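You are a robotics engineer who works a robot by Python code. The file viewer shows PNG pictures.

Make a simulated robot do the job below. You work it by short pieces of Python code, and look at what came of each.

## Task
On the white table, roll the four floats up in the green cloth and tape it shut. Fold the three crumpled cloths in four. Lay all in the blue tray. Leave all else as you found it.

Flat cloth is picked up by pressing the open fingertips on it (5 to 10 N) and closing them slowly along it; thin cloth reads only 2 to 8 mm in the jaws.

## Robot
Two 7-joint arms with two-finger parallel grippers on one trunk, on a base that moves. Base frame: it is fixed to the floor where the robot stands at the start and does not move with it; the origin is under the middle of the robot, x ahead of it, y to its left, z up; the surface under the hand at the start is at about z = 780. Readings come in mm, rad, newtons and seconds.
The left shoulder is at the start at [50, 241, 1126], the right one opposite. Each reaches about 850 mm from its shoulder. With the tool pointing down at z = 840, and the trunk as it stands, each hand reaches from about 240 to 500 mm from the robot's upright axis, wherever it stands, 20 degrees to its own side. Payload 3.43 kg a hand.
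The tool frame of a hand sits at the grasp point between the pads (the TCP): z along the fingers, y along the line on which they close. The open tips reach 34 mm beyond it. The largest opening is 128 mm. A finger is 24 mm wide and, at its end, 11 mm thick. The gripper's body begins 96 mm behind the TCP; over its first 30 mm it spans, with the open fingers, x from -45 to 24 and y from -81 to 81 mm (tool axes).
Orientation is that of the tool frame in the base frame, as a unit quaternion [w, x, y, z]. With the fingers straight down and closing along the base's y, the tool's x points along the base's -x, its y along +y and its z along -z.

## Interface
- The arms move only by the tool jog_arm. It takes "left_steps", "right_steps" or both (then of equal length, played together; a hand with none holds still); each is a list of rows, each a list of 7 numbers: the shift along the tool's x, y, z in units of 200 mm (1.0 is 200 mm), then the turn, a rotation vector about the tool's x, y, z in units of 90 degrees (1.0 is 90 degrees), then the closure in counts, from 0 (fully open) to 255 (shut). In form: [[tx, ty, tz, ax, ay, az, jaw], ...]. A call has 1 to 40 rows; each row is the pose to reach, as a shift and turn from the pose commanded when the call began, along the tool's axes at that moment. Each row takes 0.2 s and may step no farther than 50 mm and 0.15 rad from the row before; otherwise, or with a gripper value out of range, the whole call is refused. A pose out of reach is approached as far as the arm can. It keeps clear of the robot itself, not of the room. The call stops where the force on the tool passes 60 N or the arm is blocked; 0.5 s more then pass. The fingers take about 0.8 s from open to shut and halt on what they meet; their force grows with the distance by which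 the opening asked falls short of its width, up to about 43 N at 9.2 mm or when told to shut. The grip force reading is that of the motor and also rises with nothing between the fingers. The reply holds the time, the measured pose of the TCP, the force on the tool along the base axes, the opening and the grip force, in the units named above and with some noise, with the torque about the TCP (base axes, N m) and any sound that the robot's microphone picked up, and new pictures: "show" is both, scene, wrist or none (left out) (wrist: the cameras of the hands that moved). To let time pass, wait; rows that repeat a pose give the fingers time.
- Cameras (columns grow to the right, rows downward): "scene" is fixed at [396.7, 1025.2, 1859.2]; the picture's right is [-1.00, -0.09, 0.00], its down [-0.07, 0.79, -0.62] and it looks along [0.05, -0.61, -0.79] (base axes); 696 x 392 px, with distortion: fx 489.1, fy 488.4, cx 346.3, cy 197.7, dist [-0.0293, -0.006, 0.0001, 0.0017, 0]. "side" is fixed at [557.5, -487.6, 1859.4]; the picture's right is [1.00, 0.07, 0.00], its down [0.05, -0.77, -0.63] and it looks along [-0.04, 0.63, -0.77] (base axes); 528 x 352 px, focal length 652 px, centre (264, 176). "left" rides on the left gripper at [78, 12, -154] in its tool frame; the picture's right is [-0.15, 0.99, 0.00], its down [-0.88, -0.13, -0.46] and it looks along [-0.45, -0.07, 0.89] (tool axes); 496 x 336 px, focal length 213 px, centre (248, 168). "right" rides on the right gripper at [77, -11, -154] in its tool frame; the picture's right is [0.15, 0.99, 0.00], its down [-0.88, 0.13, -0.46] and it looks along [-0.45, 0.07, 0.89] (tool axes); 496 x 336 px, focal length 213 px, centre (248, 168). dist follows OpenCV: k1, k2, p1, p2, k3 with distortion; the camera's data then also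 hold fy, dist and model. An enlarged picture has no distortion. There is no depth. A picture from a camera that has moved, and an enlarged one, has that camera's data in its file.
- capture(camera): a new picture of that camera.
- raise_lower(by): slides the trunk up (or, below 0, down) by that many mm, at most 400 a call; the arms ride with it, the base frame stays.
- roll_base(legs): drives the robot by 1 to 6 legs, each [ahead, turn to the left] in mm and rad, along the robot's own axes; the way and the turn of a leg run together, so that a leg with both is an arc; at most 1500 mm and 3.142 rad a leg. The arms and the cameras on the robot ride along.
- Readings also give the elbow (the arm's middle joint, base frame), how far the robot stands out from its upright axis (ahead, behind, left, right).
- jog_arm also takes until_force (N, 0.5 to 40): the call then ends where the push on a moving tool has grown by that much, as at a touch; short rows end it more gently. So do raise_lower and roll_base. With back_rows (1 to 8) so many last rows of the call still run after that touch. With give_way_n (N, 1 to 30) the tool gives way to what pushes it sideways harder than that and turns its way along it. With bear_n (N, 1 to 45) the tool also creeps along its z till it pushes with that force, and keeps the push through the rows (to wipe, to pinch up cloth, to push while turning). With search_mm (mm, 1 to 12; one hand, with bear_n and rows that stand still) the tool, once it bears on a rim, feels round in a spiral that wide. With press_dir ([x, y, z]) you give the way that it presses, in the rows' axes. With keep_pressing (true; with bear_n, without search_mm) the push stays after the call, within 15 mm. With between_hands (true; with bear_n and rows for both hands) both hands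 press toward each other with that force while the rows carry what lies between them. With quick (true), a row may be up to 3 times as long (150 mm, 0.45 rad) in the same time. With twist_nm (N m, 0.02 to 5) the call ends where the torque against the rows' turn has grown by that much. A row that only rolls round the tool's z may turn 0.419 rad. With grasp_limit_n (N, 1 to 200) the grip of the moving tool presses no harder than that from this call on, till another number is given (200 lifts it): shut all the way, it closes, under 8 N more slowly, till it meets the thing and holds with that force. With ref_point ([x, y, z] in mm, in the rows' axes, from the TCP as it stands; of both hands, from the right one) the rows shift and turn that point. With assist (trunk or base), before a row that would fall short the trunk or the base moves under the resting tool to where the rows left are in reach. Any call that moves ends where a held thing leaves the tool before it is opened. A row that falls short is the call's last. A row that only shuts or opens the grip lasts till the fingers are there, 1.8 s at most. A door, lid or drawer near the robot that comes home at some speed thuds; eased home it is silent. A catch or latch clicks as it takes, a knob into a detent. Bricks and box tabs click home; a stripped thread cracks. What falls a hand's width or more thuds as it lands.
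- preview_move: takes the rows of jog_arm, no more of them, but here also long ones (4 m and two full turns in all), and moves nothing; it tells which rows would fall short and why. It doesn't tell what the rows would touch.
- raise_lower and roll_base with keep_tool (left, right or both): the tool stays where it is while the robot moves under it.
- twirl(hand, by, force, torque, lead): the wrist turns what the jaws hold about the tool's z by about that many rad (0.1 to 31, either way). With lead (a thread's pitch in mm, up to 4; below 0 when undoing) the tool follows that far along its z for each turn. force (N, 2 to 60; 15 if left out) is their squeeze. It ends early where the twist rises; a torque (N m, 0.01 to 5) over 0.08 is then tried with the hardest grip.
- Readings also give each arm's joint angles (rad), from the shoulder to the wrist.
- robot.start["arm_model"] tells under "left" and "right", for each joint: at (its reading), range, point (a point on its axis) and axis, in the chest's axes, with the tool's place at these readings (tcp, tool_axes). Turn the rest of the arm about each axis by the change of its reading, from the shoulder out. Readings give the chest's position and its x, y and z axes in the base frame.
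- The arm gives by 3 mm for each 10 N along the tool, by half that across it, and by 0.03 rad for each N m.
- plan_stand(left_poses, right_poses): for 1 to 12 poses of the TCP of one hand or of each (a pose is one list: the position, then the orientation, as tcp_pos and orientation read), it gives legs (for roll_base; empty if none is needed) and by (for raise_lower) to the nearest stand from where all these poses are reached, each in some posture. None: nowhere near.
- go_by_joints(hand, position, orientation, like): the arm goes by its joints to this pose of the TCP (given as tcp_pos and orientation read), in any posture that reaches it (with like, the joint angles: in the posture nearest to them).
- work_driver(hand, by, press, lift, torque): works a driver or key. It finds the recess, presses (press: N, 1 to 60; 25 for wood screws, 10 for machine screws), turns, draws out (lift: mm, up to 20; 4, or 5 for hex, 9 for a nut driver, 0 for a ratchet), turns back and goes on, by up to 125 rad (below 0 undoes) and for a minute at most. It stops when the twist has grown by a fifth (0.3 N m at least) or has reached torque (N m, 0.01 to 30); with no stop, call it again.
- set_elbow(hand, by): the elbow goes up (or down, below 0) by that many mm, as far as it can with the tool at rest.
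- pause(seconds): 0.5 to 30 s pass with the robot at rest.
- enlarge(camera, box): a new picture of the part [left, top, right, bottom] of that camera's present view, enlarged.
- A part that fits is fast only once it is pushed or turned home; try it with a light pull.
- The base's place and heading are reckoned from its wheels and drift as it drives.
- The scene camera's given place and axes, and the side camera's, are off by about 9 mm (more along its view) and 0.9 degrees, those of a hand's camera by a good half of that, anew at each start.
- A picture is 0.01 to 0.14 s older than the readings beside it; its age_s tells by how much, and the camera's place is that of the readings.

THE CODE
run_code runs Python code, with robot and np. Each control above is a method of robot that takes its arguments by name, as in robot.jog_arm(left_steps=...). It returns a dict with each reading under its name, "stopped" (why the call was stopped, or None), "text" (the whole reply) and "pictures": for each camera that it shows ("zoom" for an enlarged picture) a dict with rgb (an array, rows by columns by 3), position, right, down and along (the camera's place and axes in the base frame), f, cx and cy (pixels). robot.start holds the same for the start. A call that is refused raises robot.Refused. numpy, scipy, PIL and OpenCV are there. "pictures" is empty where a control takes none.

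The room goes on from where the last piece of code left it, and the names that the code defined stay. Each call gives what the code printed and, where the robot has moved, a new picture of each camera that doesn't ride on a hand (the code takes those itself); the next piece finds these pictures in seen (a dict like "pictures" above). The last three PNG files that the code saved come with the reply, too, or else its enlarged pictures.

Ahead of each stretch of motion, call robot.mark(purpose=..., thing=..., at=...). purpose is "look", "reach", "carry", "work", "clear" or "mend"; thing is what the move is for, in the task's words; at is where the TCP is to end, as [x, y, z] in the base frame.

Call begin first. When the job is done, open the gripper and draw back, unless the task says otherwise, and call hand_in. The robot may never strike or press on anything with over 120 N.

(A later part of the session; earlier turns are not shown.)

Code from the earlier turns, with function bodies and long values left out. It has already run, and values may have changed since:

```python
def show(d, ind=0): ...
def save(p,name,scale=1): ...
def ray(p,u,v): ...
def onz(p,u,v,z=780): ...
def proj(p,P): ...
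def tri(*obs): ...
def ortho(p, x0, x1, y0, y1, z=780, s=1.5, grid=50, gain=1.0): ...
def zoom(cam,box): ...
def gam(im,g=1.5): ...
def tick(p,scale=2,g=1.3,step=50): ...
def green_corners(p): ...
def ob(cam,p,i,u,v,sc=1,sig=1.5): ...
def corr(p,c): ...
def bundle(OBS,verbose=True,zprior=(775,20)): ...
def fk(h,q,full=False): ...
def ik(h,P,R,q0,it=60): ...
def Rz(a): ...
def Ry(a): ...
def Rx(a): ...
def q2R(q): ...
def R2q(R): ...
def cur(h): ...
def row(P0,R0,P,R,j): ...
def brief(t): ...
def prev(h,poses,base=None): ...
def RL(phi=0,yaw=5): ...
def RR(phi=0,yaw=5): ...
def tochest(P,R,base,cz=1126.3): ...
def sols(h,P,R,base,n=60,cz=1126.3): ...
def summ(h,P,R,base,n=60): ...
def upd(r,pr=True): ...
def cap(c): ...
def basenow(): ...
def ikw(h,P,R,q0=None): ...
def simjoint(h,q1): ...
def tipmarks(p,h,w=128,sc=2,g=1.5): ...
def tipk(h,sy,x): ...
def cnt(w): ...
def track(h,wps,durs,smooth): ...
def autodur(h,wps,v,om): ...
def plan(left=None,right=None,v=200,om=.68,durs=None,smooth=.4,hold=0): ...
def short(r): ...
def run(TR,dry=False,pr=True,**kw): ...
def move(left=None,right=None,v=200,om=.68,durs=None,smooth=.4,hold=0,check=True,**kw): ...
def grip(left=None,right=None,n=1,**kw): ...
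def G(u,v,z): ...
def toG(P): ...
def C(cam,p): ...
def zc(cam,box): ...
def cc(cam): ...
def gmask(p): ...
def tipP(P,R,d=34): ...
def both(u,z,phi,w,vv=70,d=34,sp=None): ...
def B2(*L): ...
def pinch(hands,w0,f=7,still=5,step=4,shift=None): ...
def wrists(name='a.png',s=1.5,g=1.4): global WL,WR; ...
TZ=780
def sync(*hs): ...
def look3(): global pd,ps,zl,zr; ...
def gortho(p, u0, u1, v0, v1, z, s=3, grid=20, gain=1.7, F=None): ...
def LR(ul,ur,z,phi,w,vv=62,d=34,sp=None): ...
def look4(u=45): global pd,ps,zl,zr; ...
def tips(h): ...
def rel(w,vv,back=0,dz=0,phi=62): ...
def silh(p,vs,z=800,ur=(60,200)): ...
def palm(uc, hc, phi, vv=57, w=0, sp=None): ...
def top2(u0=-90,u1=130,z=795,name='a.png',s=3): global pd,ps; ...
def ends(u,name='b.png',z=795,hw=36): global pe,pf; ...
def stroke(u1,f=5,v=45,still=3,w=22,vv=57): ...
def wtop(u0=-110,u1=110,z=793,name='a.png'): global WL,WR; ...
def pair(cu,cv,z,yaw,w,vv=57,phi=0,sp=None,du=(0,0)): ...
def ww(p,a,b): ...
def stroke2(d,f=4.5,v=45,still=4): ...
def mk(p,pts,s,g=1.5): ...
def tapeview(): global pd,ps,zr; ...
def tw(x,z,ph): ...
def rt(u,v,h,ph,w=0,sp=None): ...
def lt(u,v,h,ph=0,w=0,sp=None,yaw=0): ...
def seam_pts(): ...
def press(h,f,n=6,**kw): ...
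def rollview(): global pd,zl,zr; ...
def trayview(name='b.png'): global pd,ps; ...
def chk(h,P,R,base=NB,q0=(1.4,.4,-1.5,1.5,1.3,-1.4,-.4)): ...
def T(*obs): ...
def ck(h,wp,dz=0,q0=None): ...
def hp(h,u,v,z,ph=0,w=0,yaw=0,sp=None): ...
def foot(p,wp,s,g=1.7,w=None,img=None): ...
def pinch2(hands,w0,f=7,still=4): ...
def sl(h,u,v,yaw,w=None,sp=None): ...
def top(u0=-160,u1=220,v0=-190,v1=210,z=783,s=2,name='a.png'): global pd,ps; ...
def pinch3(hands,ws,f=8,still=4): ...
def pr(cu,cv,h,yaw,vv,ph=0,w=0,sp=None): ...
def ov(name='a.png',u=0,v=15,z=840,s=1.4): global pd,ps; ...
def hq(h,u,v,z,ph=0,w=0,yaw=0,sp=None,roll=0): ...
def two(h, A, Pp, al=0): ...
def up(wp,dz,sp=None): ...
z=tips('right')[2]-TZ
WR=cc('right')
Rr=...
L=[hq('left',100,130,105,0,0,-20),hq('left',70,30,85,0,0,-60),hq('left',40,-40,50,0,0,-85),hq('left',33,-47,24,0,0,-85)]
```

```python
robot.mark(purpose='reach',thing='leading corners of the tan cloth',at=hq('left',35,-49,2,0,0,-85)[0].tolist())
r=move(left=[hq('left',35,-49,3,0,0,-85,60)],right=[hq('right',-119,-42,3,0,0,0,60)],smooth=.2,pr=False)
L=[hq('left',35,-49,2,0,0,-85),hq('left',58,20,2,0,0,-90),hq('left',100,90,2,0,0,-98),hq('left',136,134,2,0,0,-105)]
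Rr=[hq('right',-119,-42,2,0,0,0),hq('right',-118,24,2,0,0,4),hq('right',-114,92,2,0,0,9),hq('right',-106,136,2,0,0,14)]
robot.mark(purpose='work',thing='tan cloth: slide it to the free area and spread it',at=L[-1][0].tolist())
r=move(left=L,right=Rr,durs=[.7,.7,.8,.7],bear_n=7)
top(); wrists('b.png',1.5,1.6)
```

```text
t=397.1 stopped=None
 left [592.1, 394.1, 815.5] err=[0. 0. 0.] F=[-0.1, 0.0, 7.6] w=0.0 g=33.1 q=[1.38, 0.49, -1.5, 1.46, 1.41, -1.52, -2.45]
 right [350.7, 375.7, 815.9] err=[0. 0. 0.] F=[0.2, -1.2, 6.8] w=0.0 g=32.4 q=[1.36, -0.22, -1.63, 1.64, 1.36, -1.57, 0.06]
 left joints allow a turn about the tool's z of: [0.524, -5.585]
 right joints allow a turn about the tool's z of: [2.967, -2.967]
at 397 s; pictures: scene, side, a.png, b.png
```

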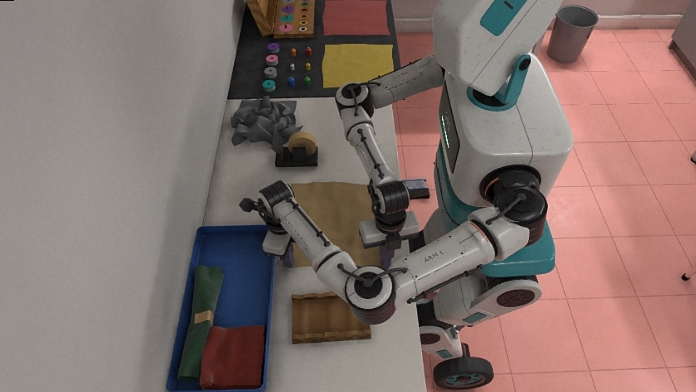

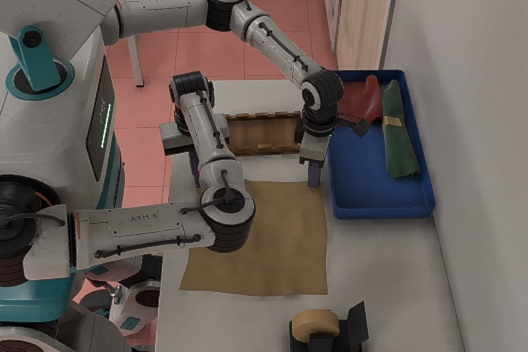

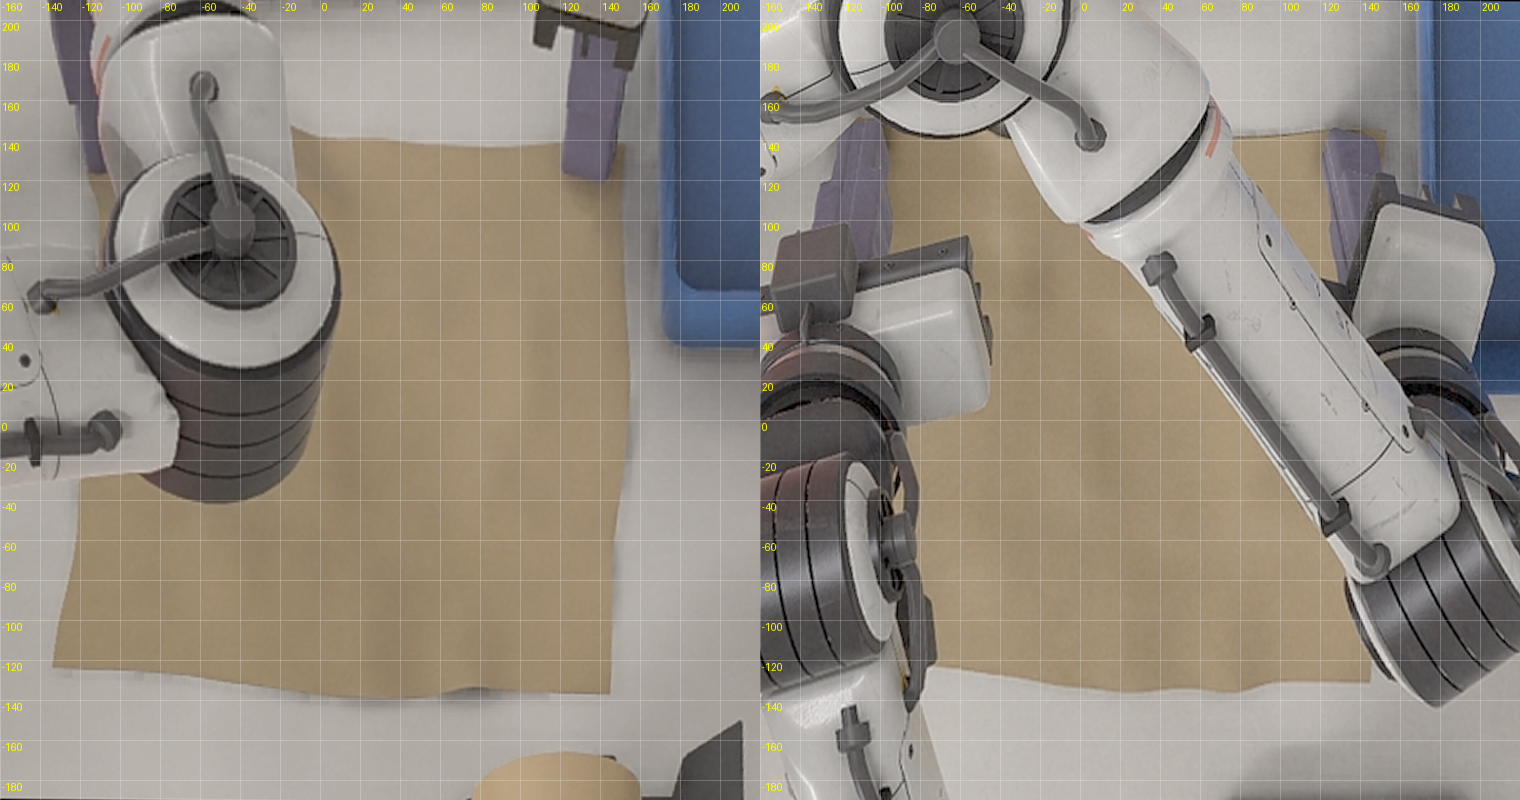

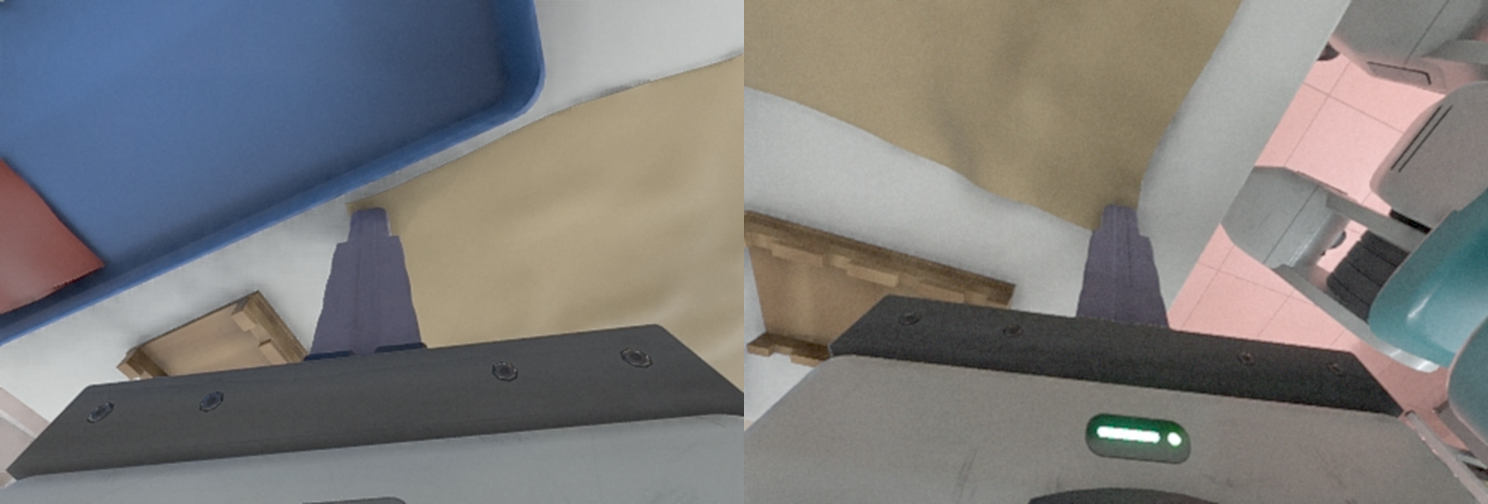

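```python
L=[hq('left',136,134,25,0,0,-103,100),hq('left',120,136,55,0,20,-70),hq('left',60,134,60,0,44,-25),hq('left',14,130,45,0,44,-2)]
Rr=[hq('right',-106,136,25,0,0,14,100),hq('right',-85,20,60,0,20,8),hq('right',-20,-100,60,0,44,1),hq('right',5.5,-122,45,0,44,-2)]
robot.mark(purpose='reach',thing='middles of the side edges of the tan cloth',at=L[-1][0].tolist())
r=move(left=L,right=Rr,om=.72); sync()
WL=cc('left'); WR=cc('right')
save(np.concatenate([gortho(WL,-150,190,40,180,782,3),gortho(WR,-150,190,-170,-30,782,3)],0),'c.png'); top()
```

```text
t=400.7 stopped=None
 left [471.0, 381.4, 856.8] err=[-0.3  1.  -2.2] F=[1.9, 0.5, 0.9] w=44.0 g=0.1 q=[1.35, 0.66, -1.42, 2.01, 1.42, -1.67, -0.28]
 right [486.0, 129.0, 856.0] err=[ 1.2  0.3 -3. ] F=[-1.7, 0.9, 2.0] w=44.0 g=0.0 q=[1.4, 0.65, -1.48, 2.04, 1.45, -1.62, -0.14]
 left joints allow a turn about the tool's z of: [2.618, -3.316]
 right joints allow a turn about the tool's z of: [3.142, -2.793]
at 401 s; pictures: scene, side, c.png, a.png
```

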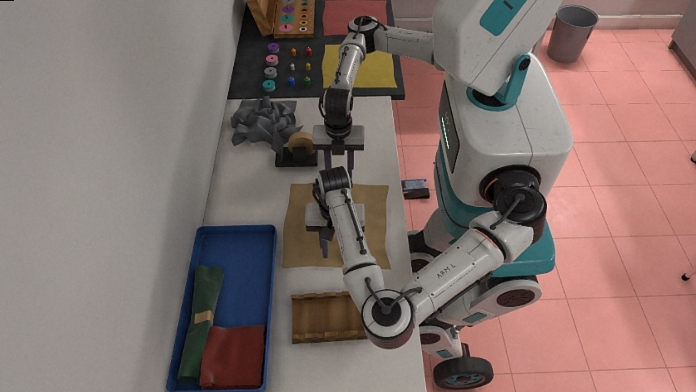

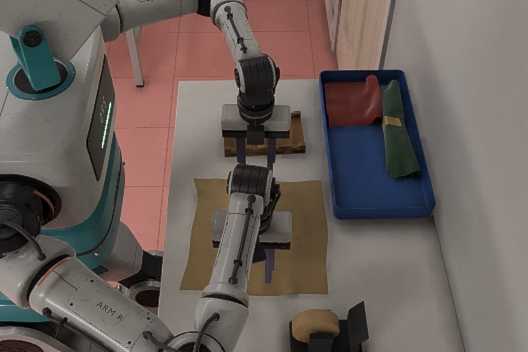

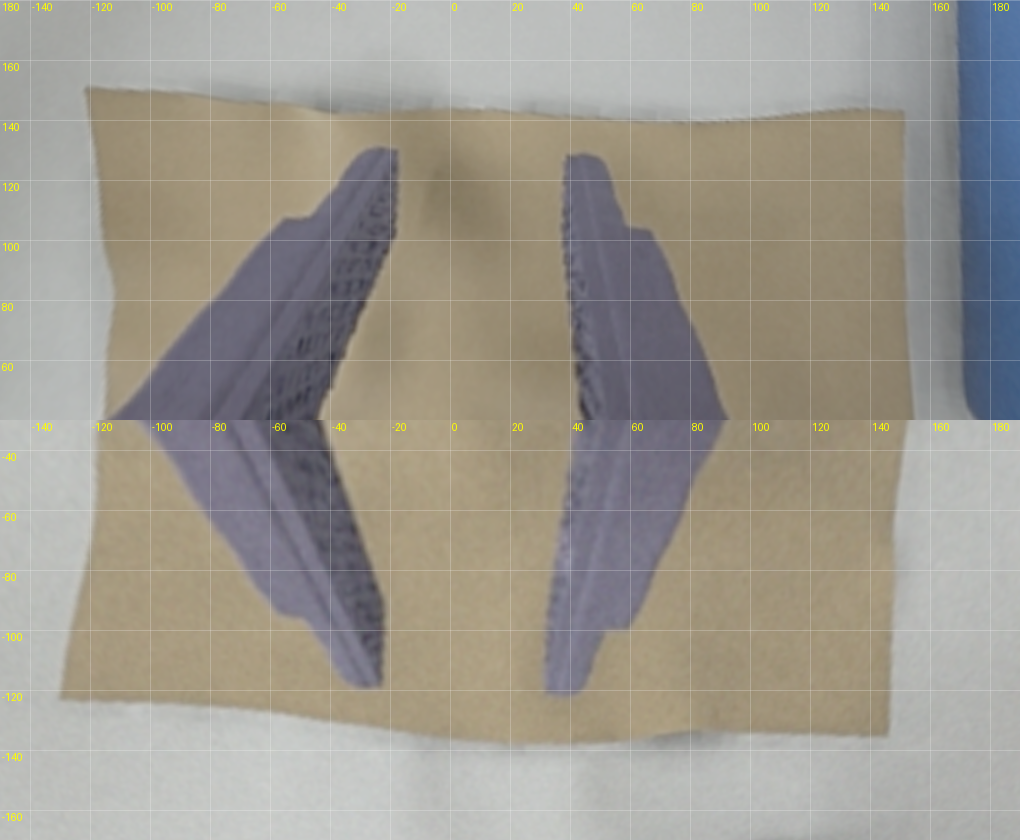

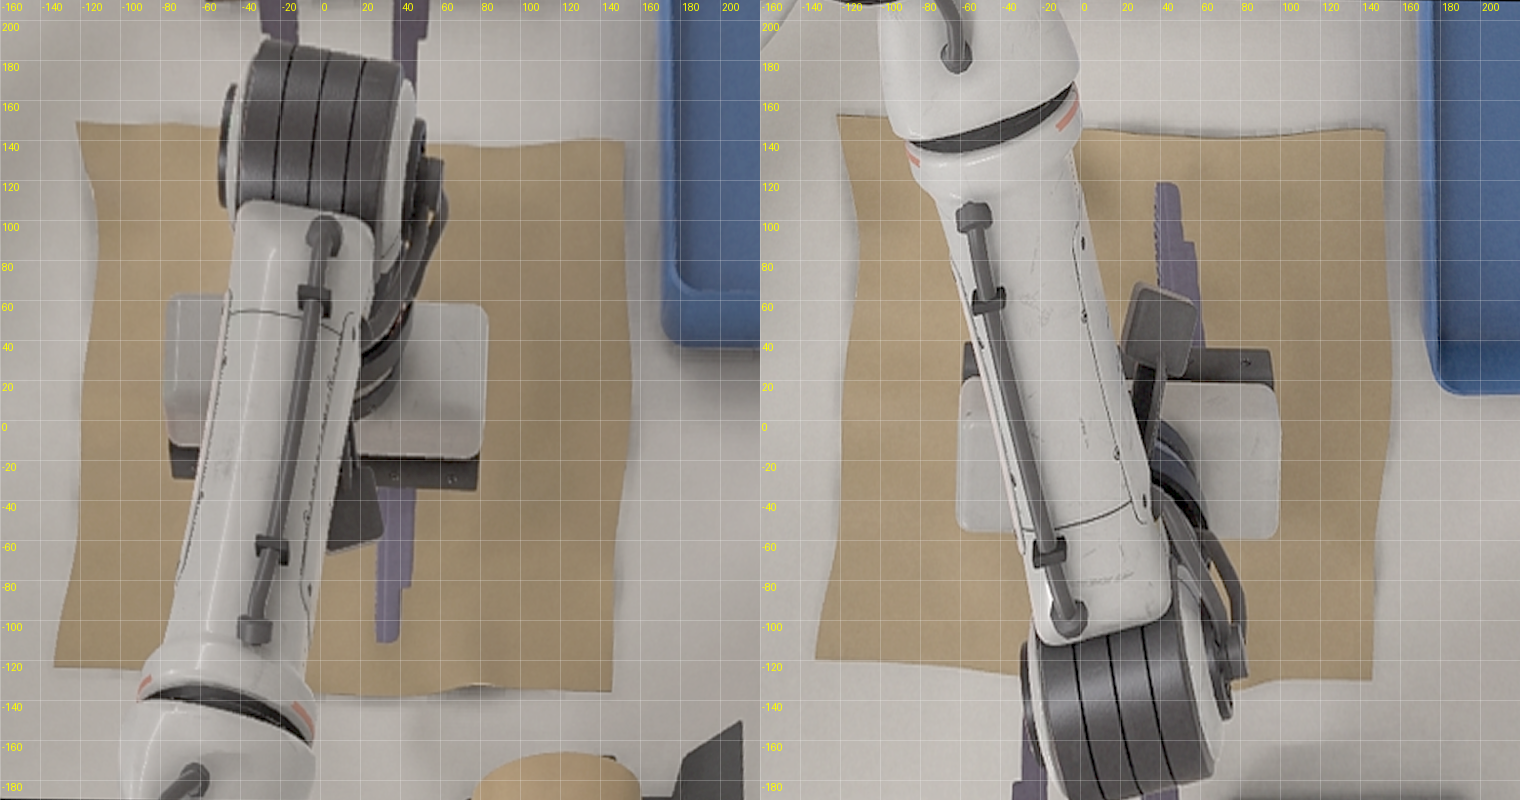

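```python
a=hp('left',13.5,130.5,3,0,44,-2,70); b=hp('right',7,-122.5,3,0,44,-2,70)
robot.mark(purpose='reach',thing='middles of the side edges of the tan cloth',at=a[0].tolist())
r=move(left=[hp('left',13.5,130.5,20,0,44,-2,110),a],right=[hp('right',7,-122.5,20,0,44,-2,110),b],smooth=.3,pr=False)
r=pinch3(['left','right'],[34,22,12,0])
WL=cc('left'); WR=cc('right')
save(np.concatenate([gortho(WL,-150,190,40,180,782,3),gortho(WR,-150,190,-170,-30,782,3)],0),'c.png')
```

```text
t=409.9 stopped=None
 left [471.5, 380.6, 815.6] err=[0. 0. 0.] F=[0.2, -1.0, 7.6] w=3.0 g=7.3 q=[1.27, 0.67, -1.46, 2.0, 1.32, -1.59, -0.31]
 right [486.2, 128.7, 816.1] err=[0. 0. 0.] F=[-0.4, 0.9, 7.9] w=3.0 g=8.7 q=[1.33, 0.64, -1.53, 2.02, 1.35, -1.56, -0.15]
 left_mean force: [0.51, -0.32, 7.54]
 right_mean force: [-0.3, 0.97, 7.65]
 left joints allow a turn about the tool's z of: [2.618, -3.491]
 right joints allow a turn about the tool's z of: [3.316, -2.793]
at 410 s; pictures: scene, side, c.png
```

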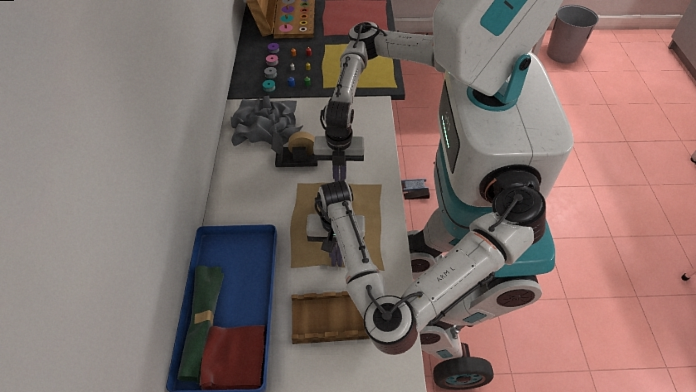

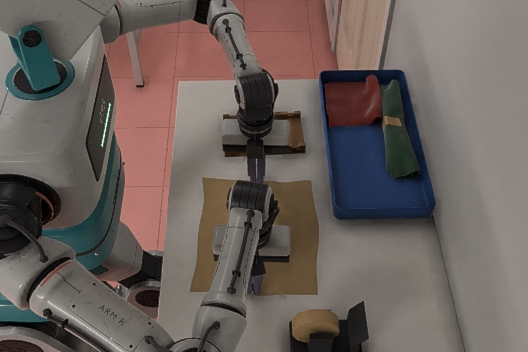

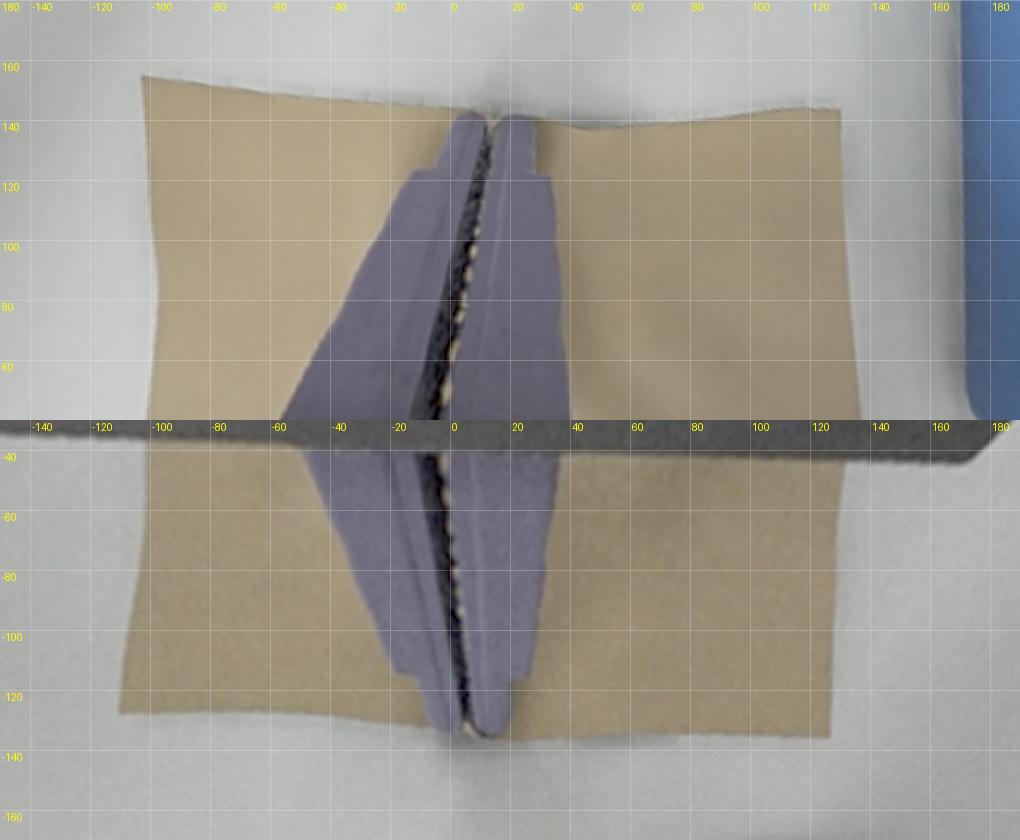

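```python
W=[pr(18,4,45,-1.3,126.6,0,0,110),pr(85,10,122,0,126.8,5,0,170),pr(124,12,134,0,126.8,12,0,120),pr(112,12,114,0,126.8,18,0,110),pr(68,12,84,0,126.8,27,0,130),pr(20,12,36,0,126.8,35,0,130),pr(-6,12,13,0,126.8,39,0,90)]
print(ck('left',W[-1][0]),ck('right',W[-1][1]))
robot.mark(purpose='work',thing='tan cloth: first fold',at=W[-1][0][0].tolist())
r=move(**B2(*W))
top(); wrists('b.png',1.5,1.6)
```

```text
l e=0.047 m=0.02 q=[1.38, 0.63, -2.0, 2.49, 0.42, -1.65, 0.4] r e=0.007 m=0.02 q=[1.32, 0.54, -1.93, 2.49, 0.43, -1.77, 0.43]
Traceback (most recent call last):
  File "code130", line 4, in <module>
    r=move(**B2(*W))
  File "code18", line 56, in move
    if 'fall short' in t: raise RuntimeError(t)
                          ^^^^^^^^^^^^^^^^^^^^^
RuntimeError: left hand would fall short: row 16, 17 (row 16: joint 4 at its end (1 is at the shoulder); short by 13.0 mm and 0.017 rad; the last pose is in reach with the trunk moved by 50.0 mm; with assist the robot looks for a place from which the rows are in reach)
at 410 s; pictures: scene, side
```

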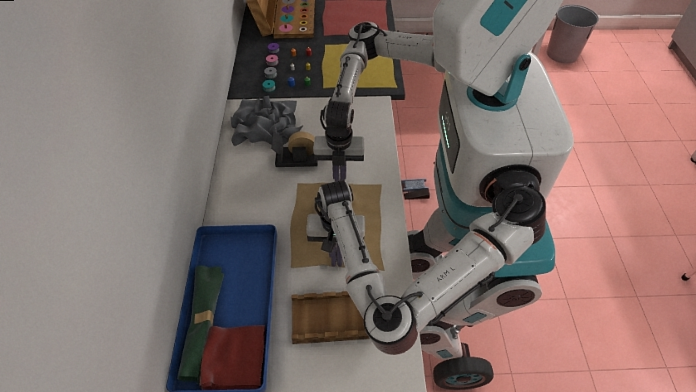

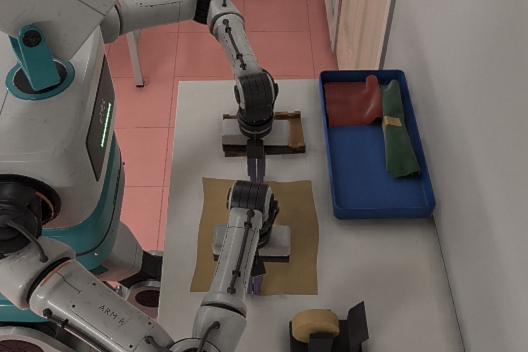

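```python
W=[pr(20,4,45,-1.3,126.6,0,0,110),pr(95,2,122,0,126.8,3,0,170),pr(138,0,134,0,126.8,8,0,120),pr(128,0,113,0,126.8,14,0,110),pr(86,0,84,0,126.8,23,0,130),pr(40,0,36,0,126.8,31,0,130),pr(15,0,12,0,126.8,35,0,90)]
for w in (W[-1],pr(-3,0,42,0,126.8,28)): print(ck('left',w[0]),ck('right',w[1]))
robot.mark(purpose='work',thing='tan cloth: first fold',at=W[-1][0][0].tolist())
r=move(**B2(*W))
top(); wrists('b.png',1.5,1.6)
```

```text
l e=0.000 m=0.06 q=[1.37, 0.67, -1.88, 2.45, 0.55, -1.59, 0.29] r e=0.000 m=0.06 q=[1.37, 0.65, -1.88, 2.45, 0.56, -1.62, 0.33]
l e=0.000 m=0.03 q=[1.48, 0.69, -1.76, 2.48, 0.85, -1.59, 0.24] r e=0.000 m=0.03 q=[1.48, 0.67, -1.77, 2.48, 0.86, -1.61, 0.29]
t=413.9 stopped=None
 left [452.8, 376.0, 816.5] err=[-0.4  0.4 -3.4] F=[2.3, 1.0, 1.9] w=3.0 g=7.5 q=[1.18, 0.7, -1.7, 2.44, 0.49, -1.67, 0.16]
 right [474.5, 122.8, 816.6] err=[-0.8 -0.2 -3.3] F=[0.1, -0.8, 1.3] w=2.8 g=8.1 q=[1.25, 0.68, -1.77, 2.45, 0.52, -1.66, 0.24]
 left joints allow a turn about the tool's z of: [4.014, -4.014]
 right joints allow a turn about the tool's z of: [4.014, -4.014]
at 414 s; pictures: scene, side, a.png, b.png
```

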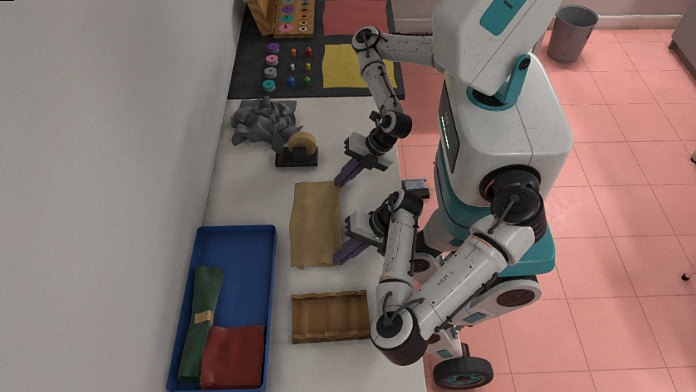

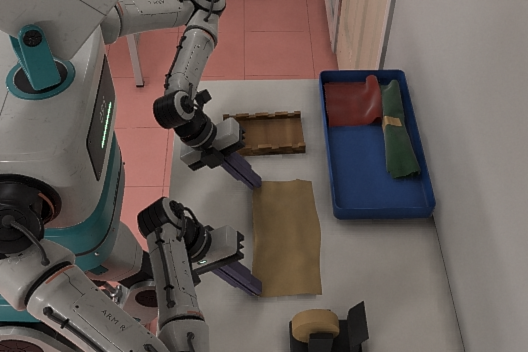

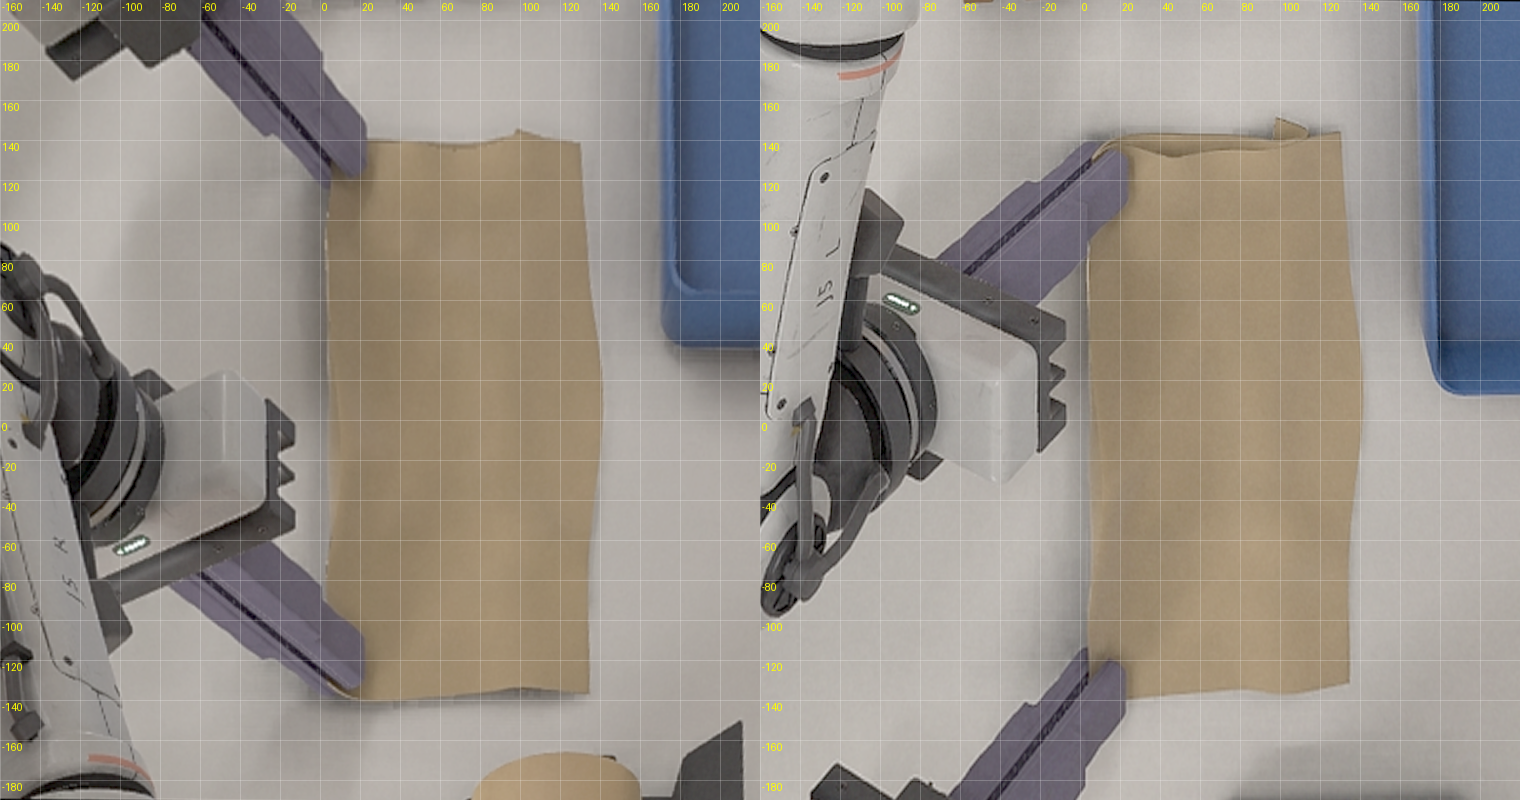

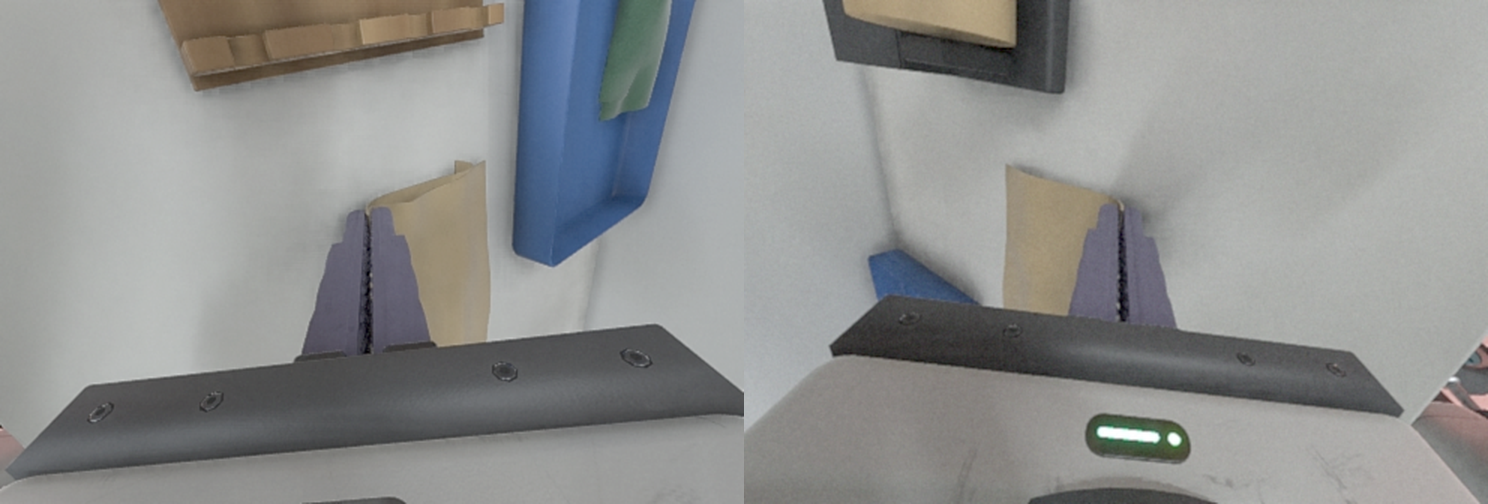

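```python
z2=zc('left',[270,90,350,145]); ps=zc('scene',[282,250,330,278]); z3=zc('right',[150,90,260,165])
save(tick(z2,2,1.8),'a.png'); save(tick(ps,1.5,1.8),'b.png'); save(tick(z3,2,1.8),'c.png')
```

```text
at 414 s; pictures: a.png, b.png, c.png
```

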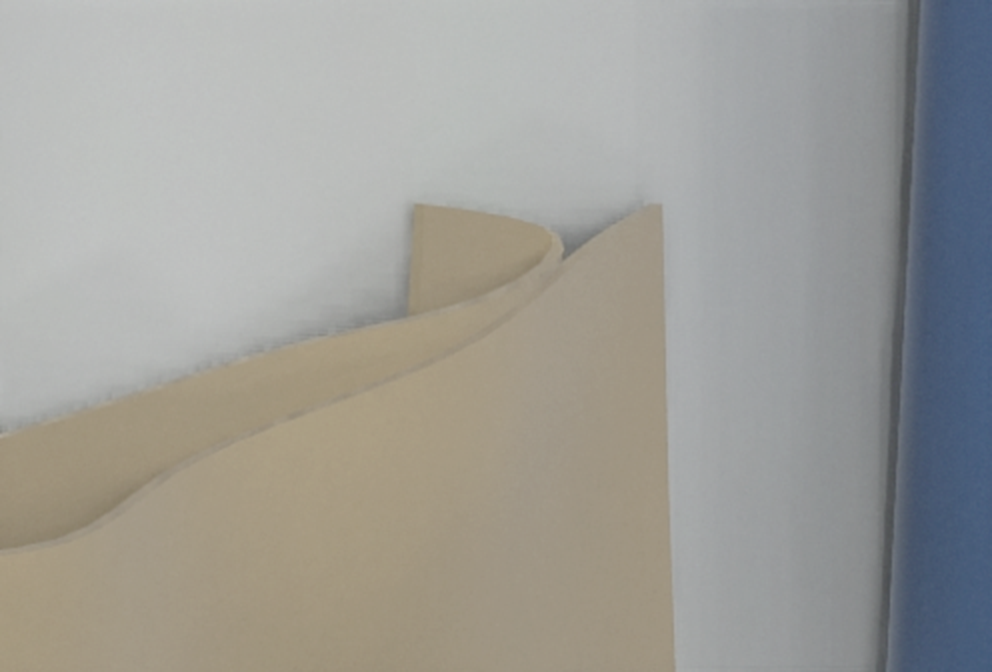

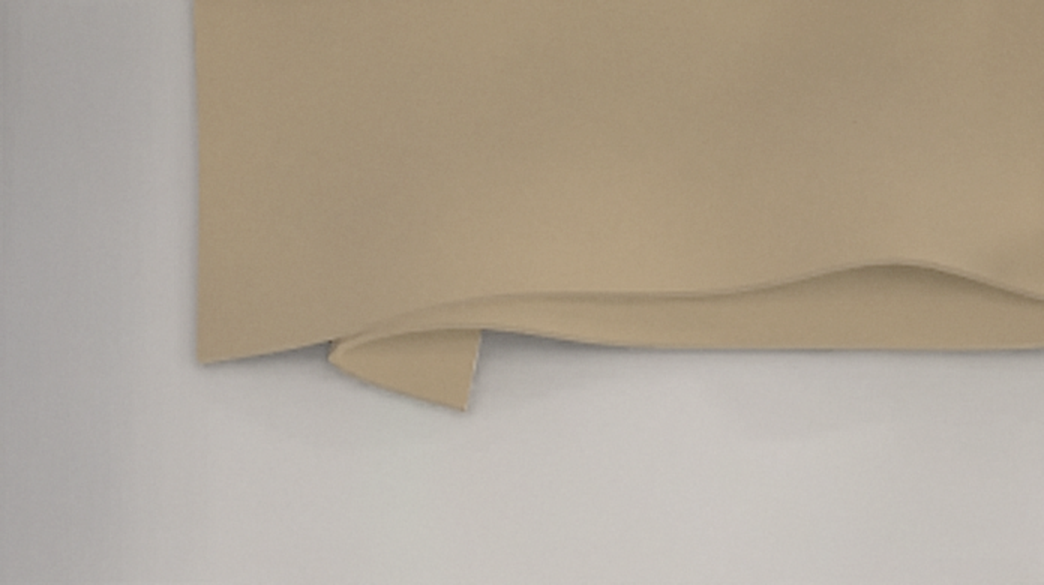

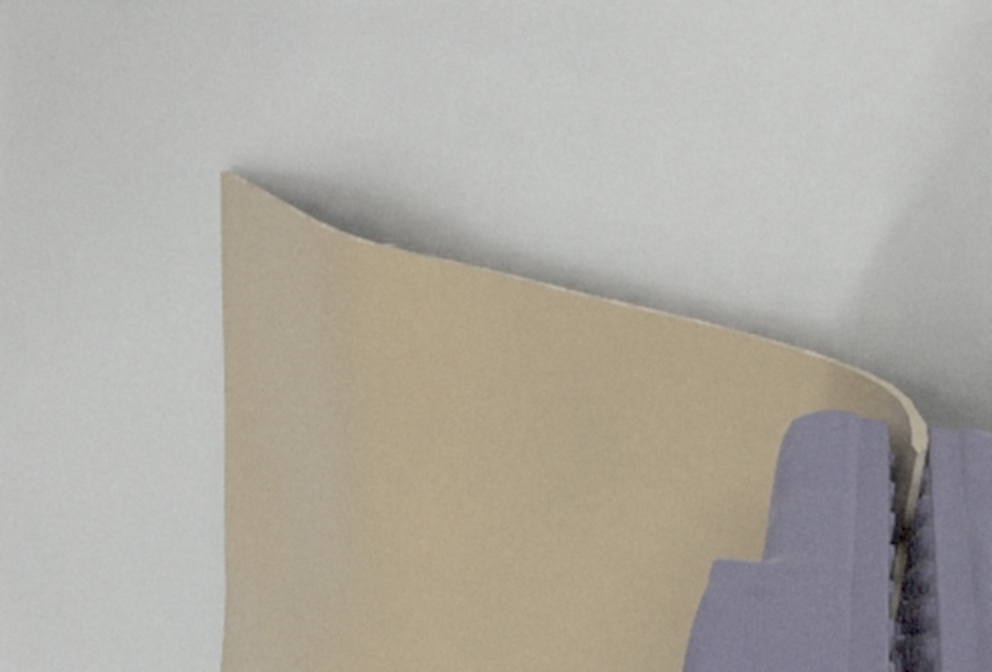

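```python
sync()
W=[pr(-12,0,18,0,126.8,26,0,90),pr(-42,0,12,0,126.8,18,0,90)]
for w in W: print(ck('left',w[0]),ck('right',w[1]))
robot.mark(purpose='work',thing='tan cloth: first fold, draw the lower edge out',at=W[-1][0][0].tolist())
r=move(**B2(*W),smooth=.3)
top(); z2=zc('left',[240,70,400,180]); z3=zc('right',[100,70,260,180]); save(np.concatenate([tick(z2,1.5,1.8),tick(z3,1.5,1.8)],1),'b.png')
```

```text
l e=0.000 m=0.05 q=[1.43, 0.69, -1.8, 2.46, 0.81, -1.57, 0.25] r e=0.000 m=0.05 q=[1.43, 0.66, -1.8, 2.46, 0.81, -1.59, 0.29]
l e=0.000 m=0.06 q=[1.43, 0.69, -1.76, 2.46, 0.97, -1.55, 0.22] r e=0.000 m=0.05 q=[1.43, 0.67, -1.76, 2.46, 0.98, -1.56, 0.26]
t=415.3 stopped=None
 left [405.9, 371.5, 824.0] err=[ 0.5  0.  -0.3] F=[1.7, -0.1, 1.9] w=3.0 g=6.9 q=[1.22, 0.71, -1.57, 2.46, 0.92, -1.68, 0.13]
 right [428.1, 118.6, 823.9] err=[ 0.6 -0.2 -0.4] F=[0.2, 0.9, 1.2] w=2.8 g=8.2 q=[1.28, 0.69, -1.63, 2.46, 0.92, -1.66, 0.2]
 left joints allow a turn about the tool's z of: [3.84, -3.142]
 right joints allow a turn about the tool's z of: [3.142, -3.84]
at 415 s; pictures: scene, side, a.png, b.png
```

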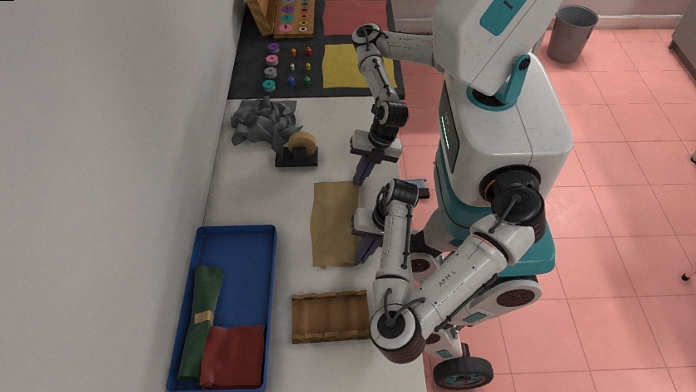

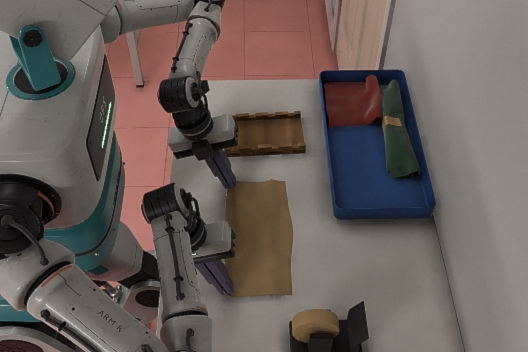

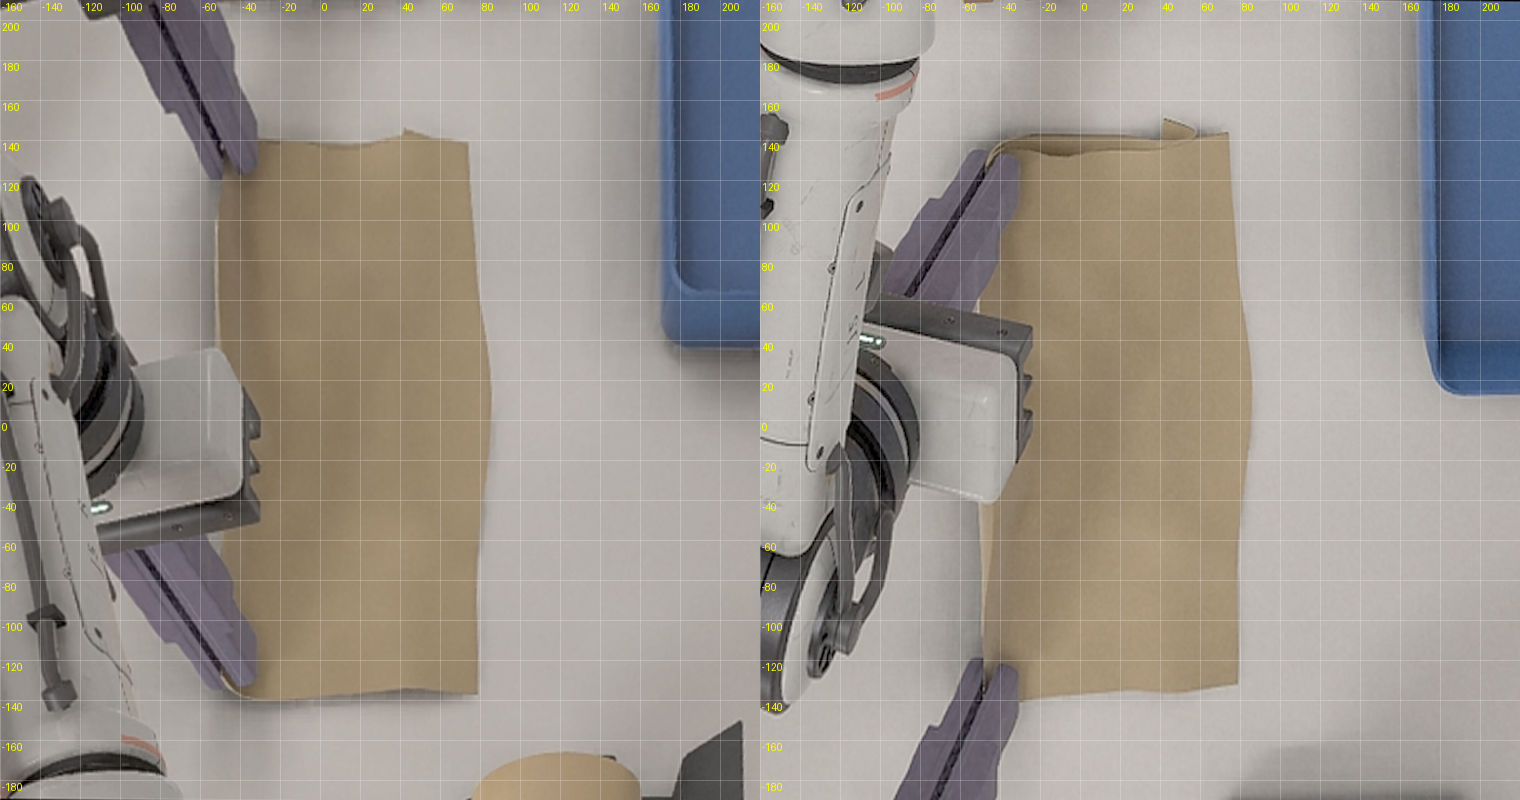

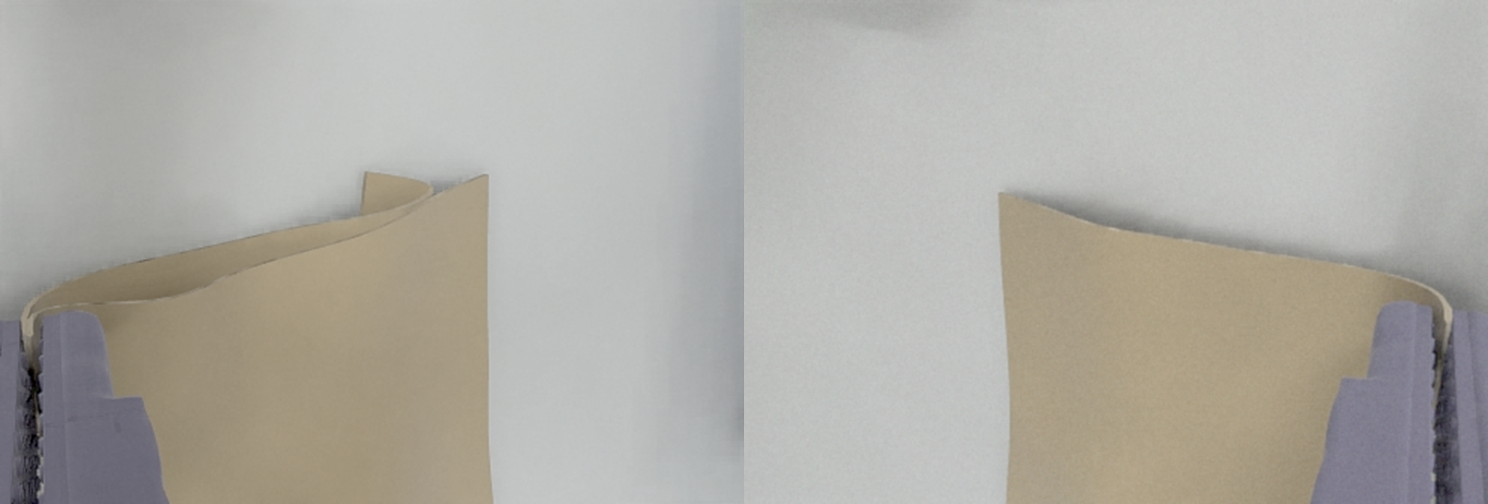

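```python
W=[pr(-38,0,70,0,126.8,10,0,130),pr(-35,0,145,0,126.8,0,0,130)]
robot.mark(purpose='mend',thing='tan cloth: hang it to open the curled edge',at=W[-1][0][0].tolist())
r=move(**B2(*W))
z2=zc('left',[190,80,310,170]); z3=zc('right',[190,80,310,170]); save(np.concatenate([tick(z2,1.5,1.8),tick(z3,1.5,1.8)],1),'b.png'); ov(u=-35,v=0)
```

```text
t=417.5 stopped=None
 left [422.5, 372.6, 959.1] err=[-0.3 -0.4  0.1] F=[1.8, 0.0, 0.2] w=3.0 g=7.3 q=[1.61, 0.67, -1.35, 2.16, 1.73, -1.76, -0.08]
 right [443.9, 121.0, 959.4] err=[-1.   0.7  0.4] F=[-1.8, 0.6, -1.1] w=2.8 g=9.1 q=[1.61, 0.67, -1.35, 2.18, 1.73, -1.76, -0.04]
 left joints allow a turn about the tool's z of: [2.793, -3.142]
 right joints allow a turn about the tool's z of: [3.142, -2.967]
at 418 s; pictures: scene, side, b.png, a.png
```

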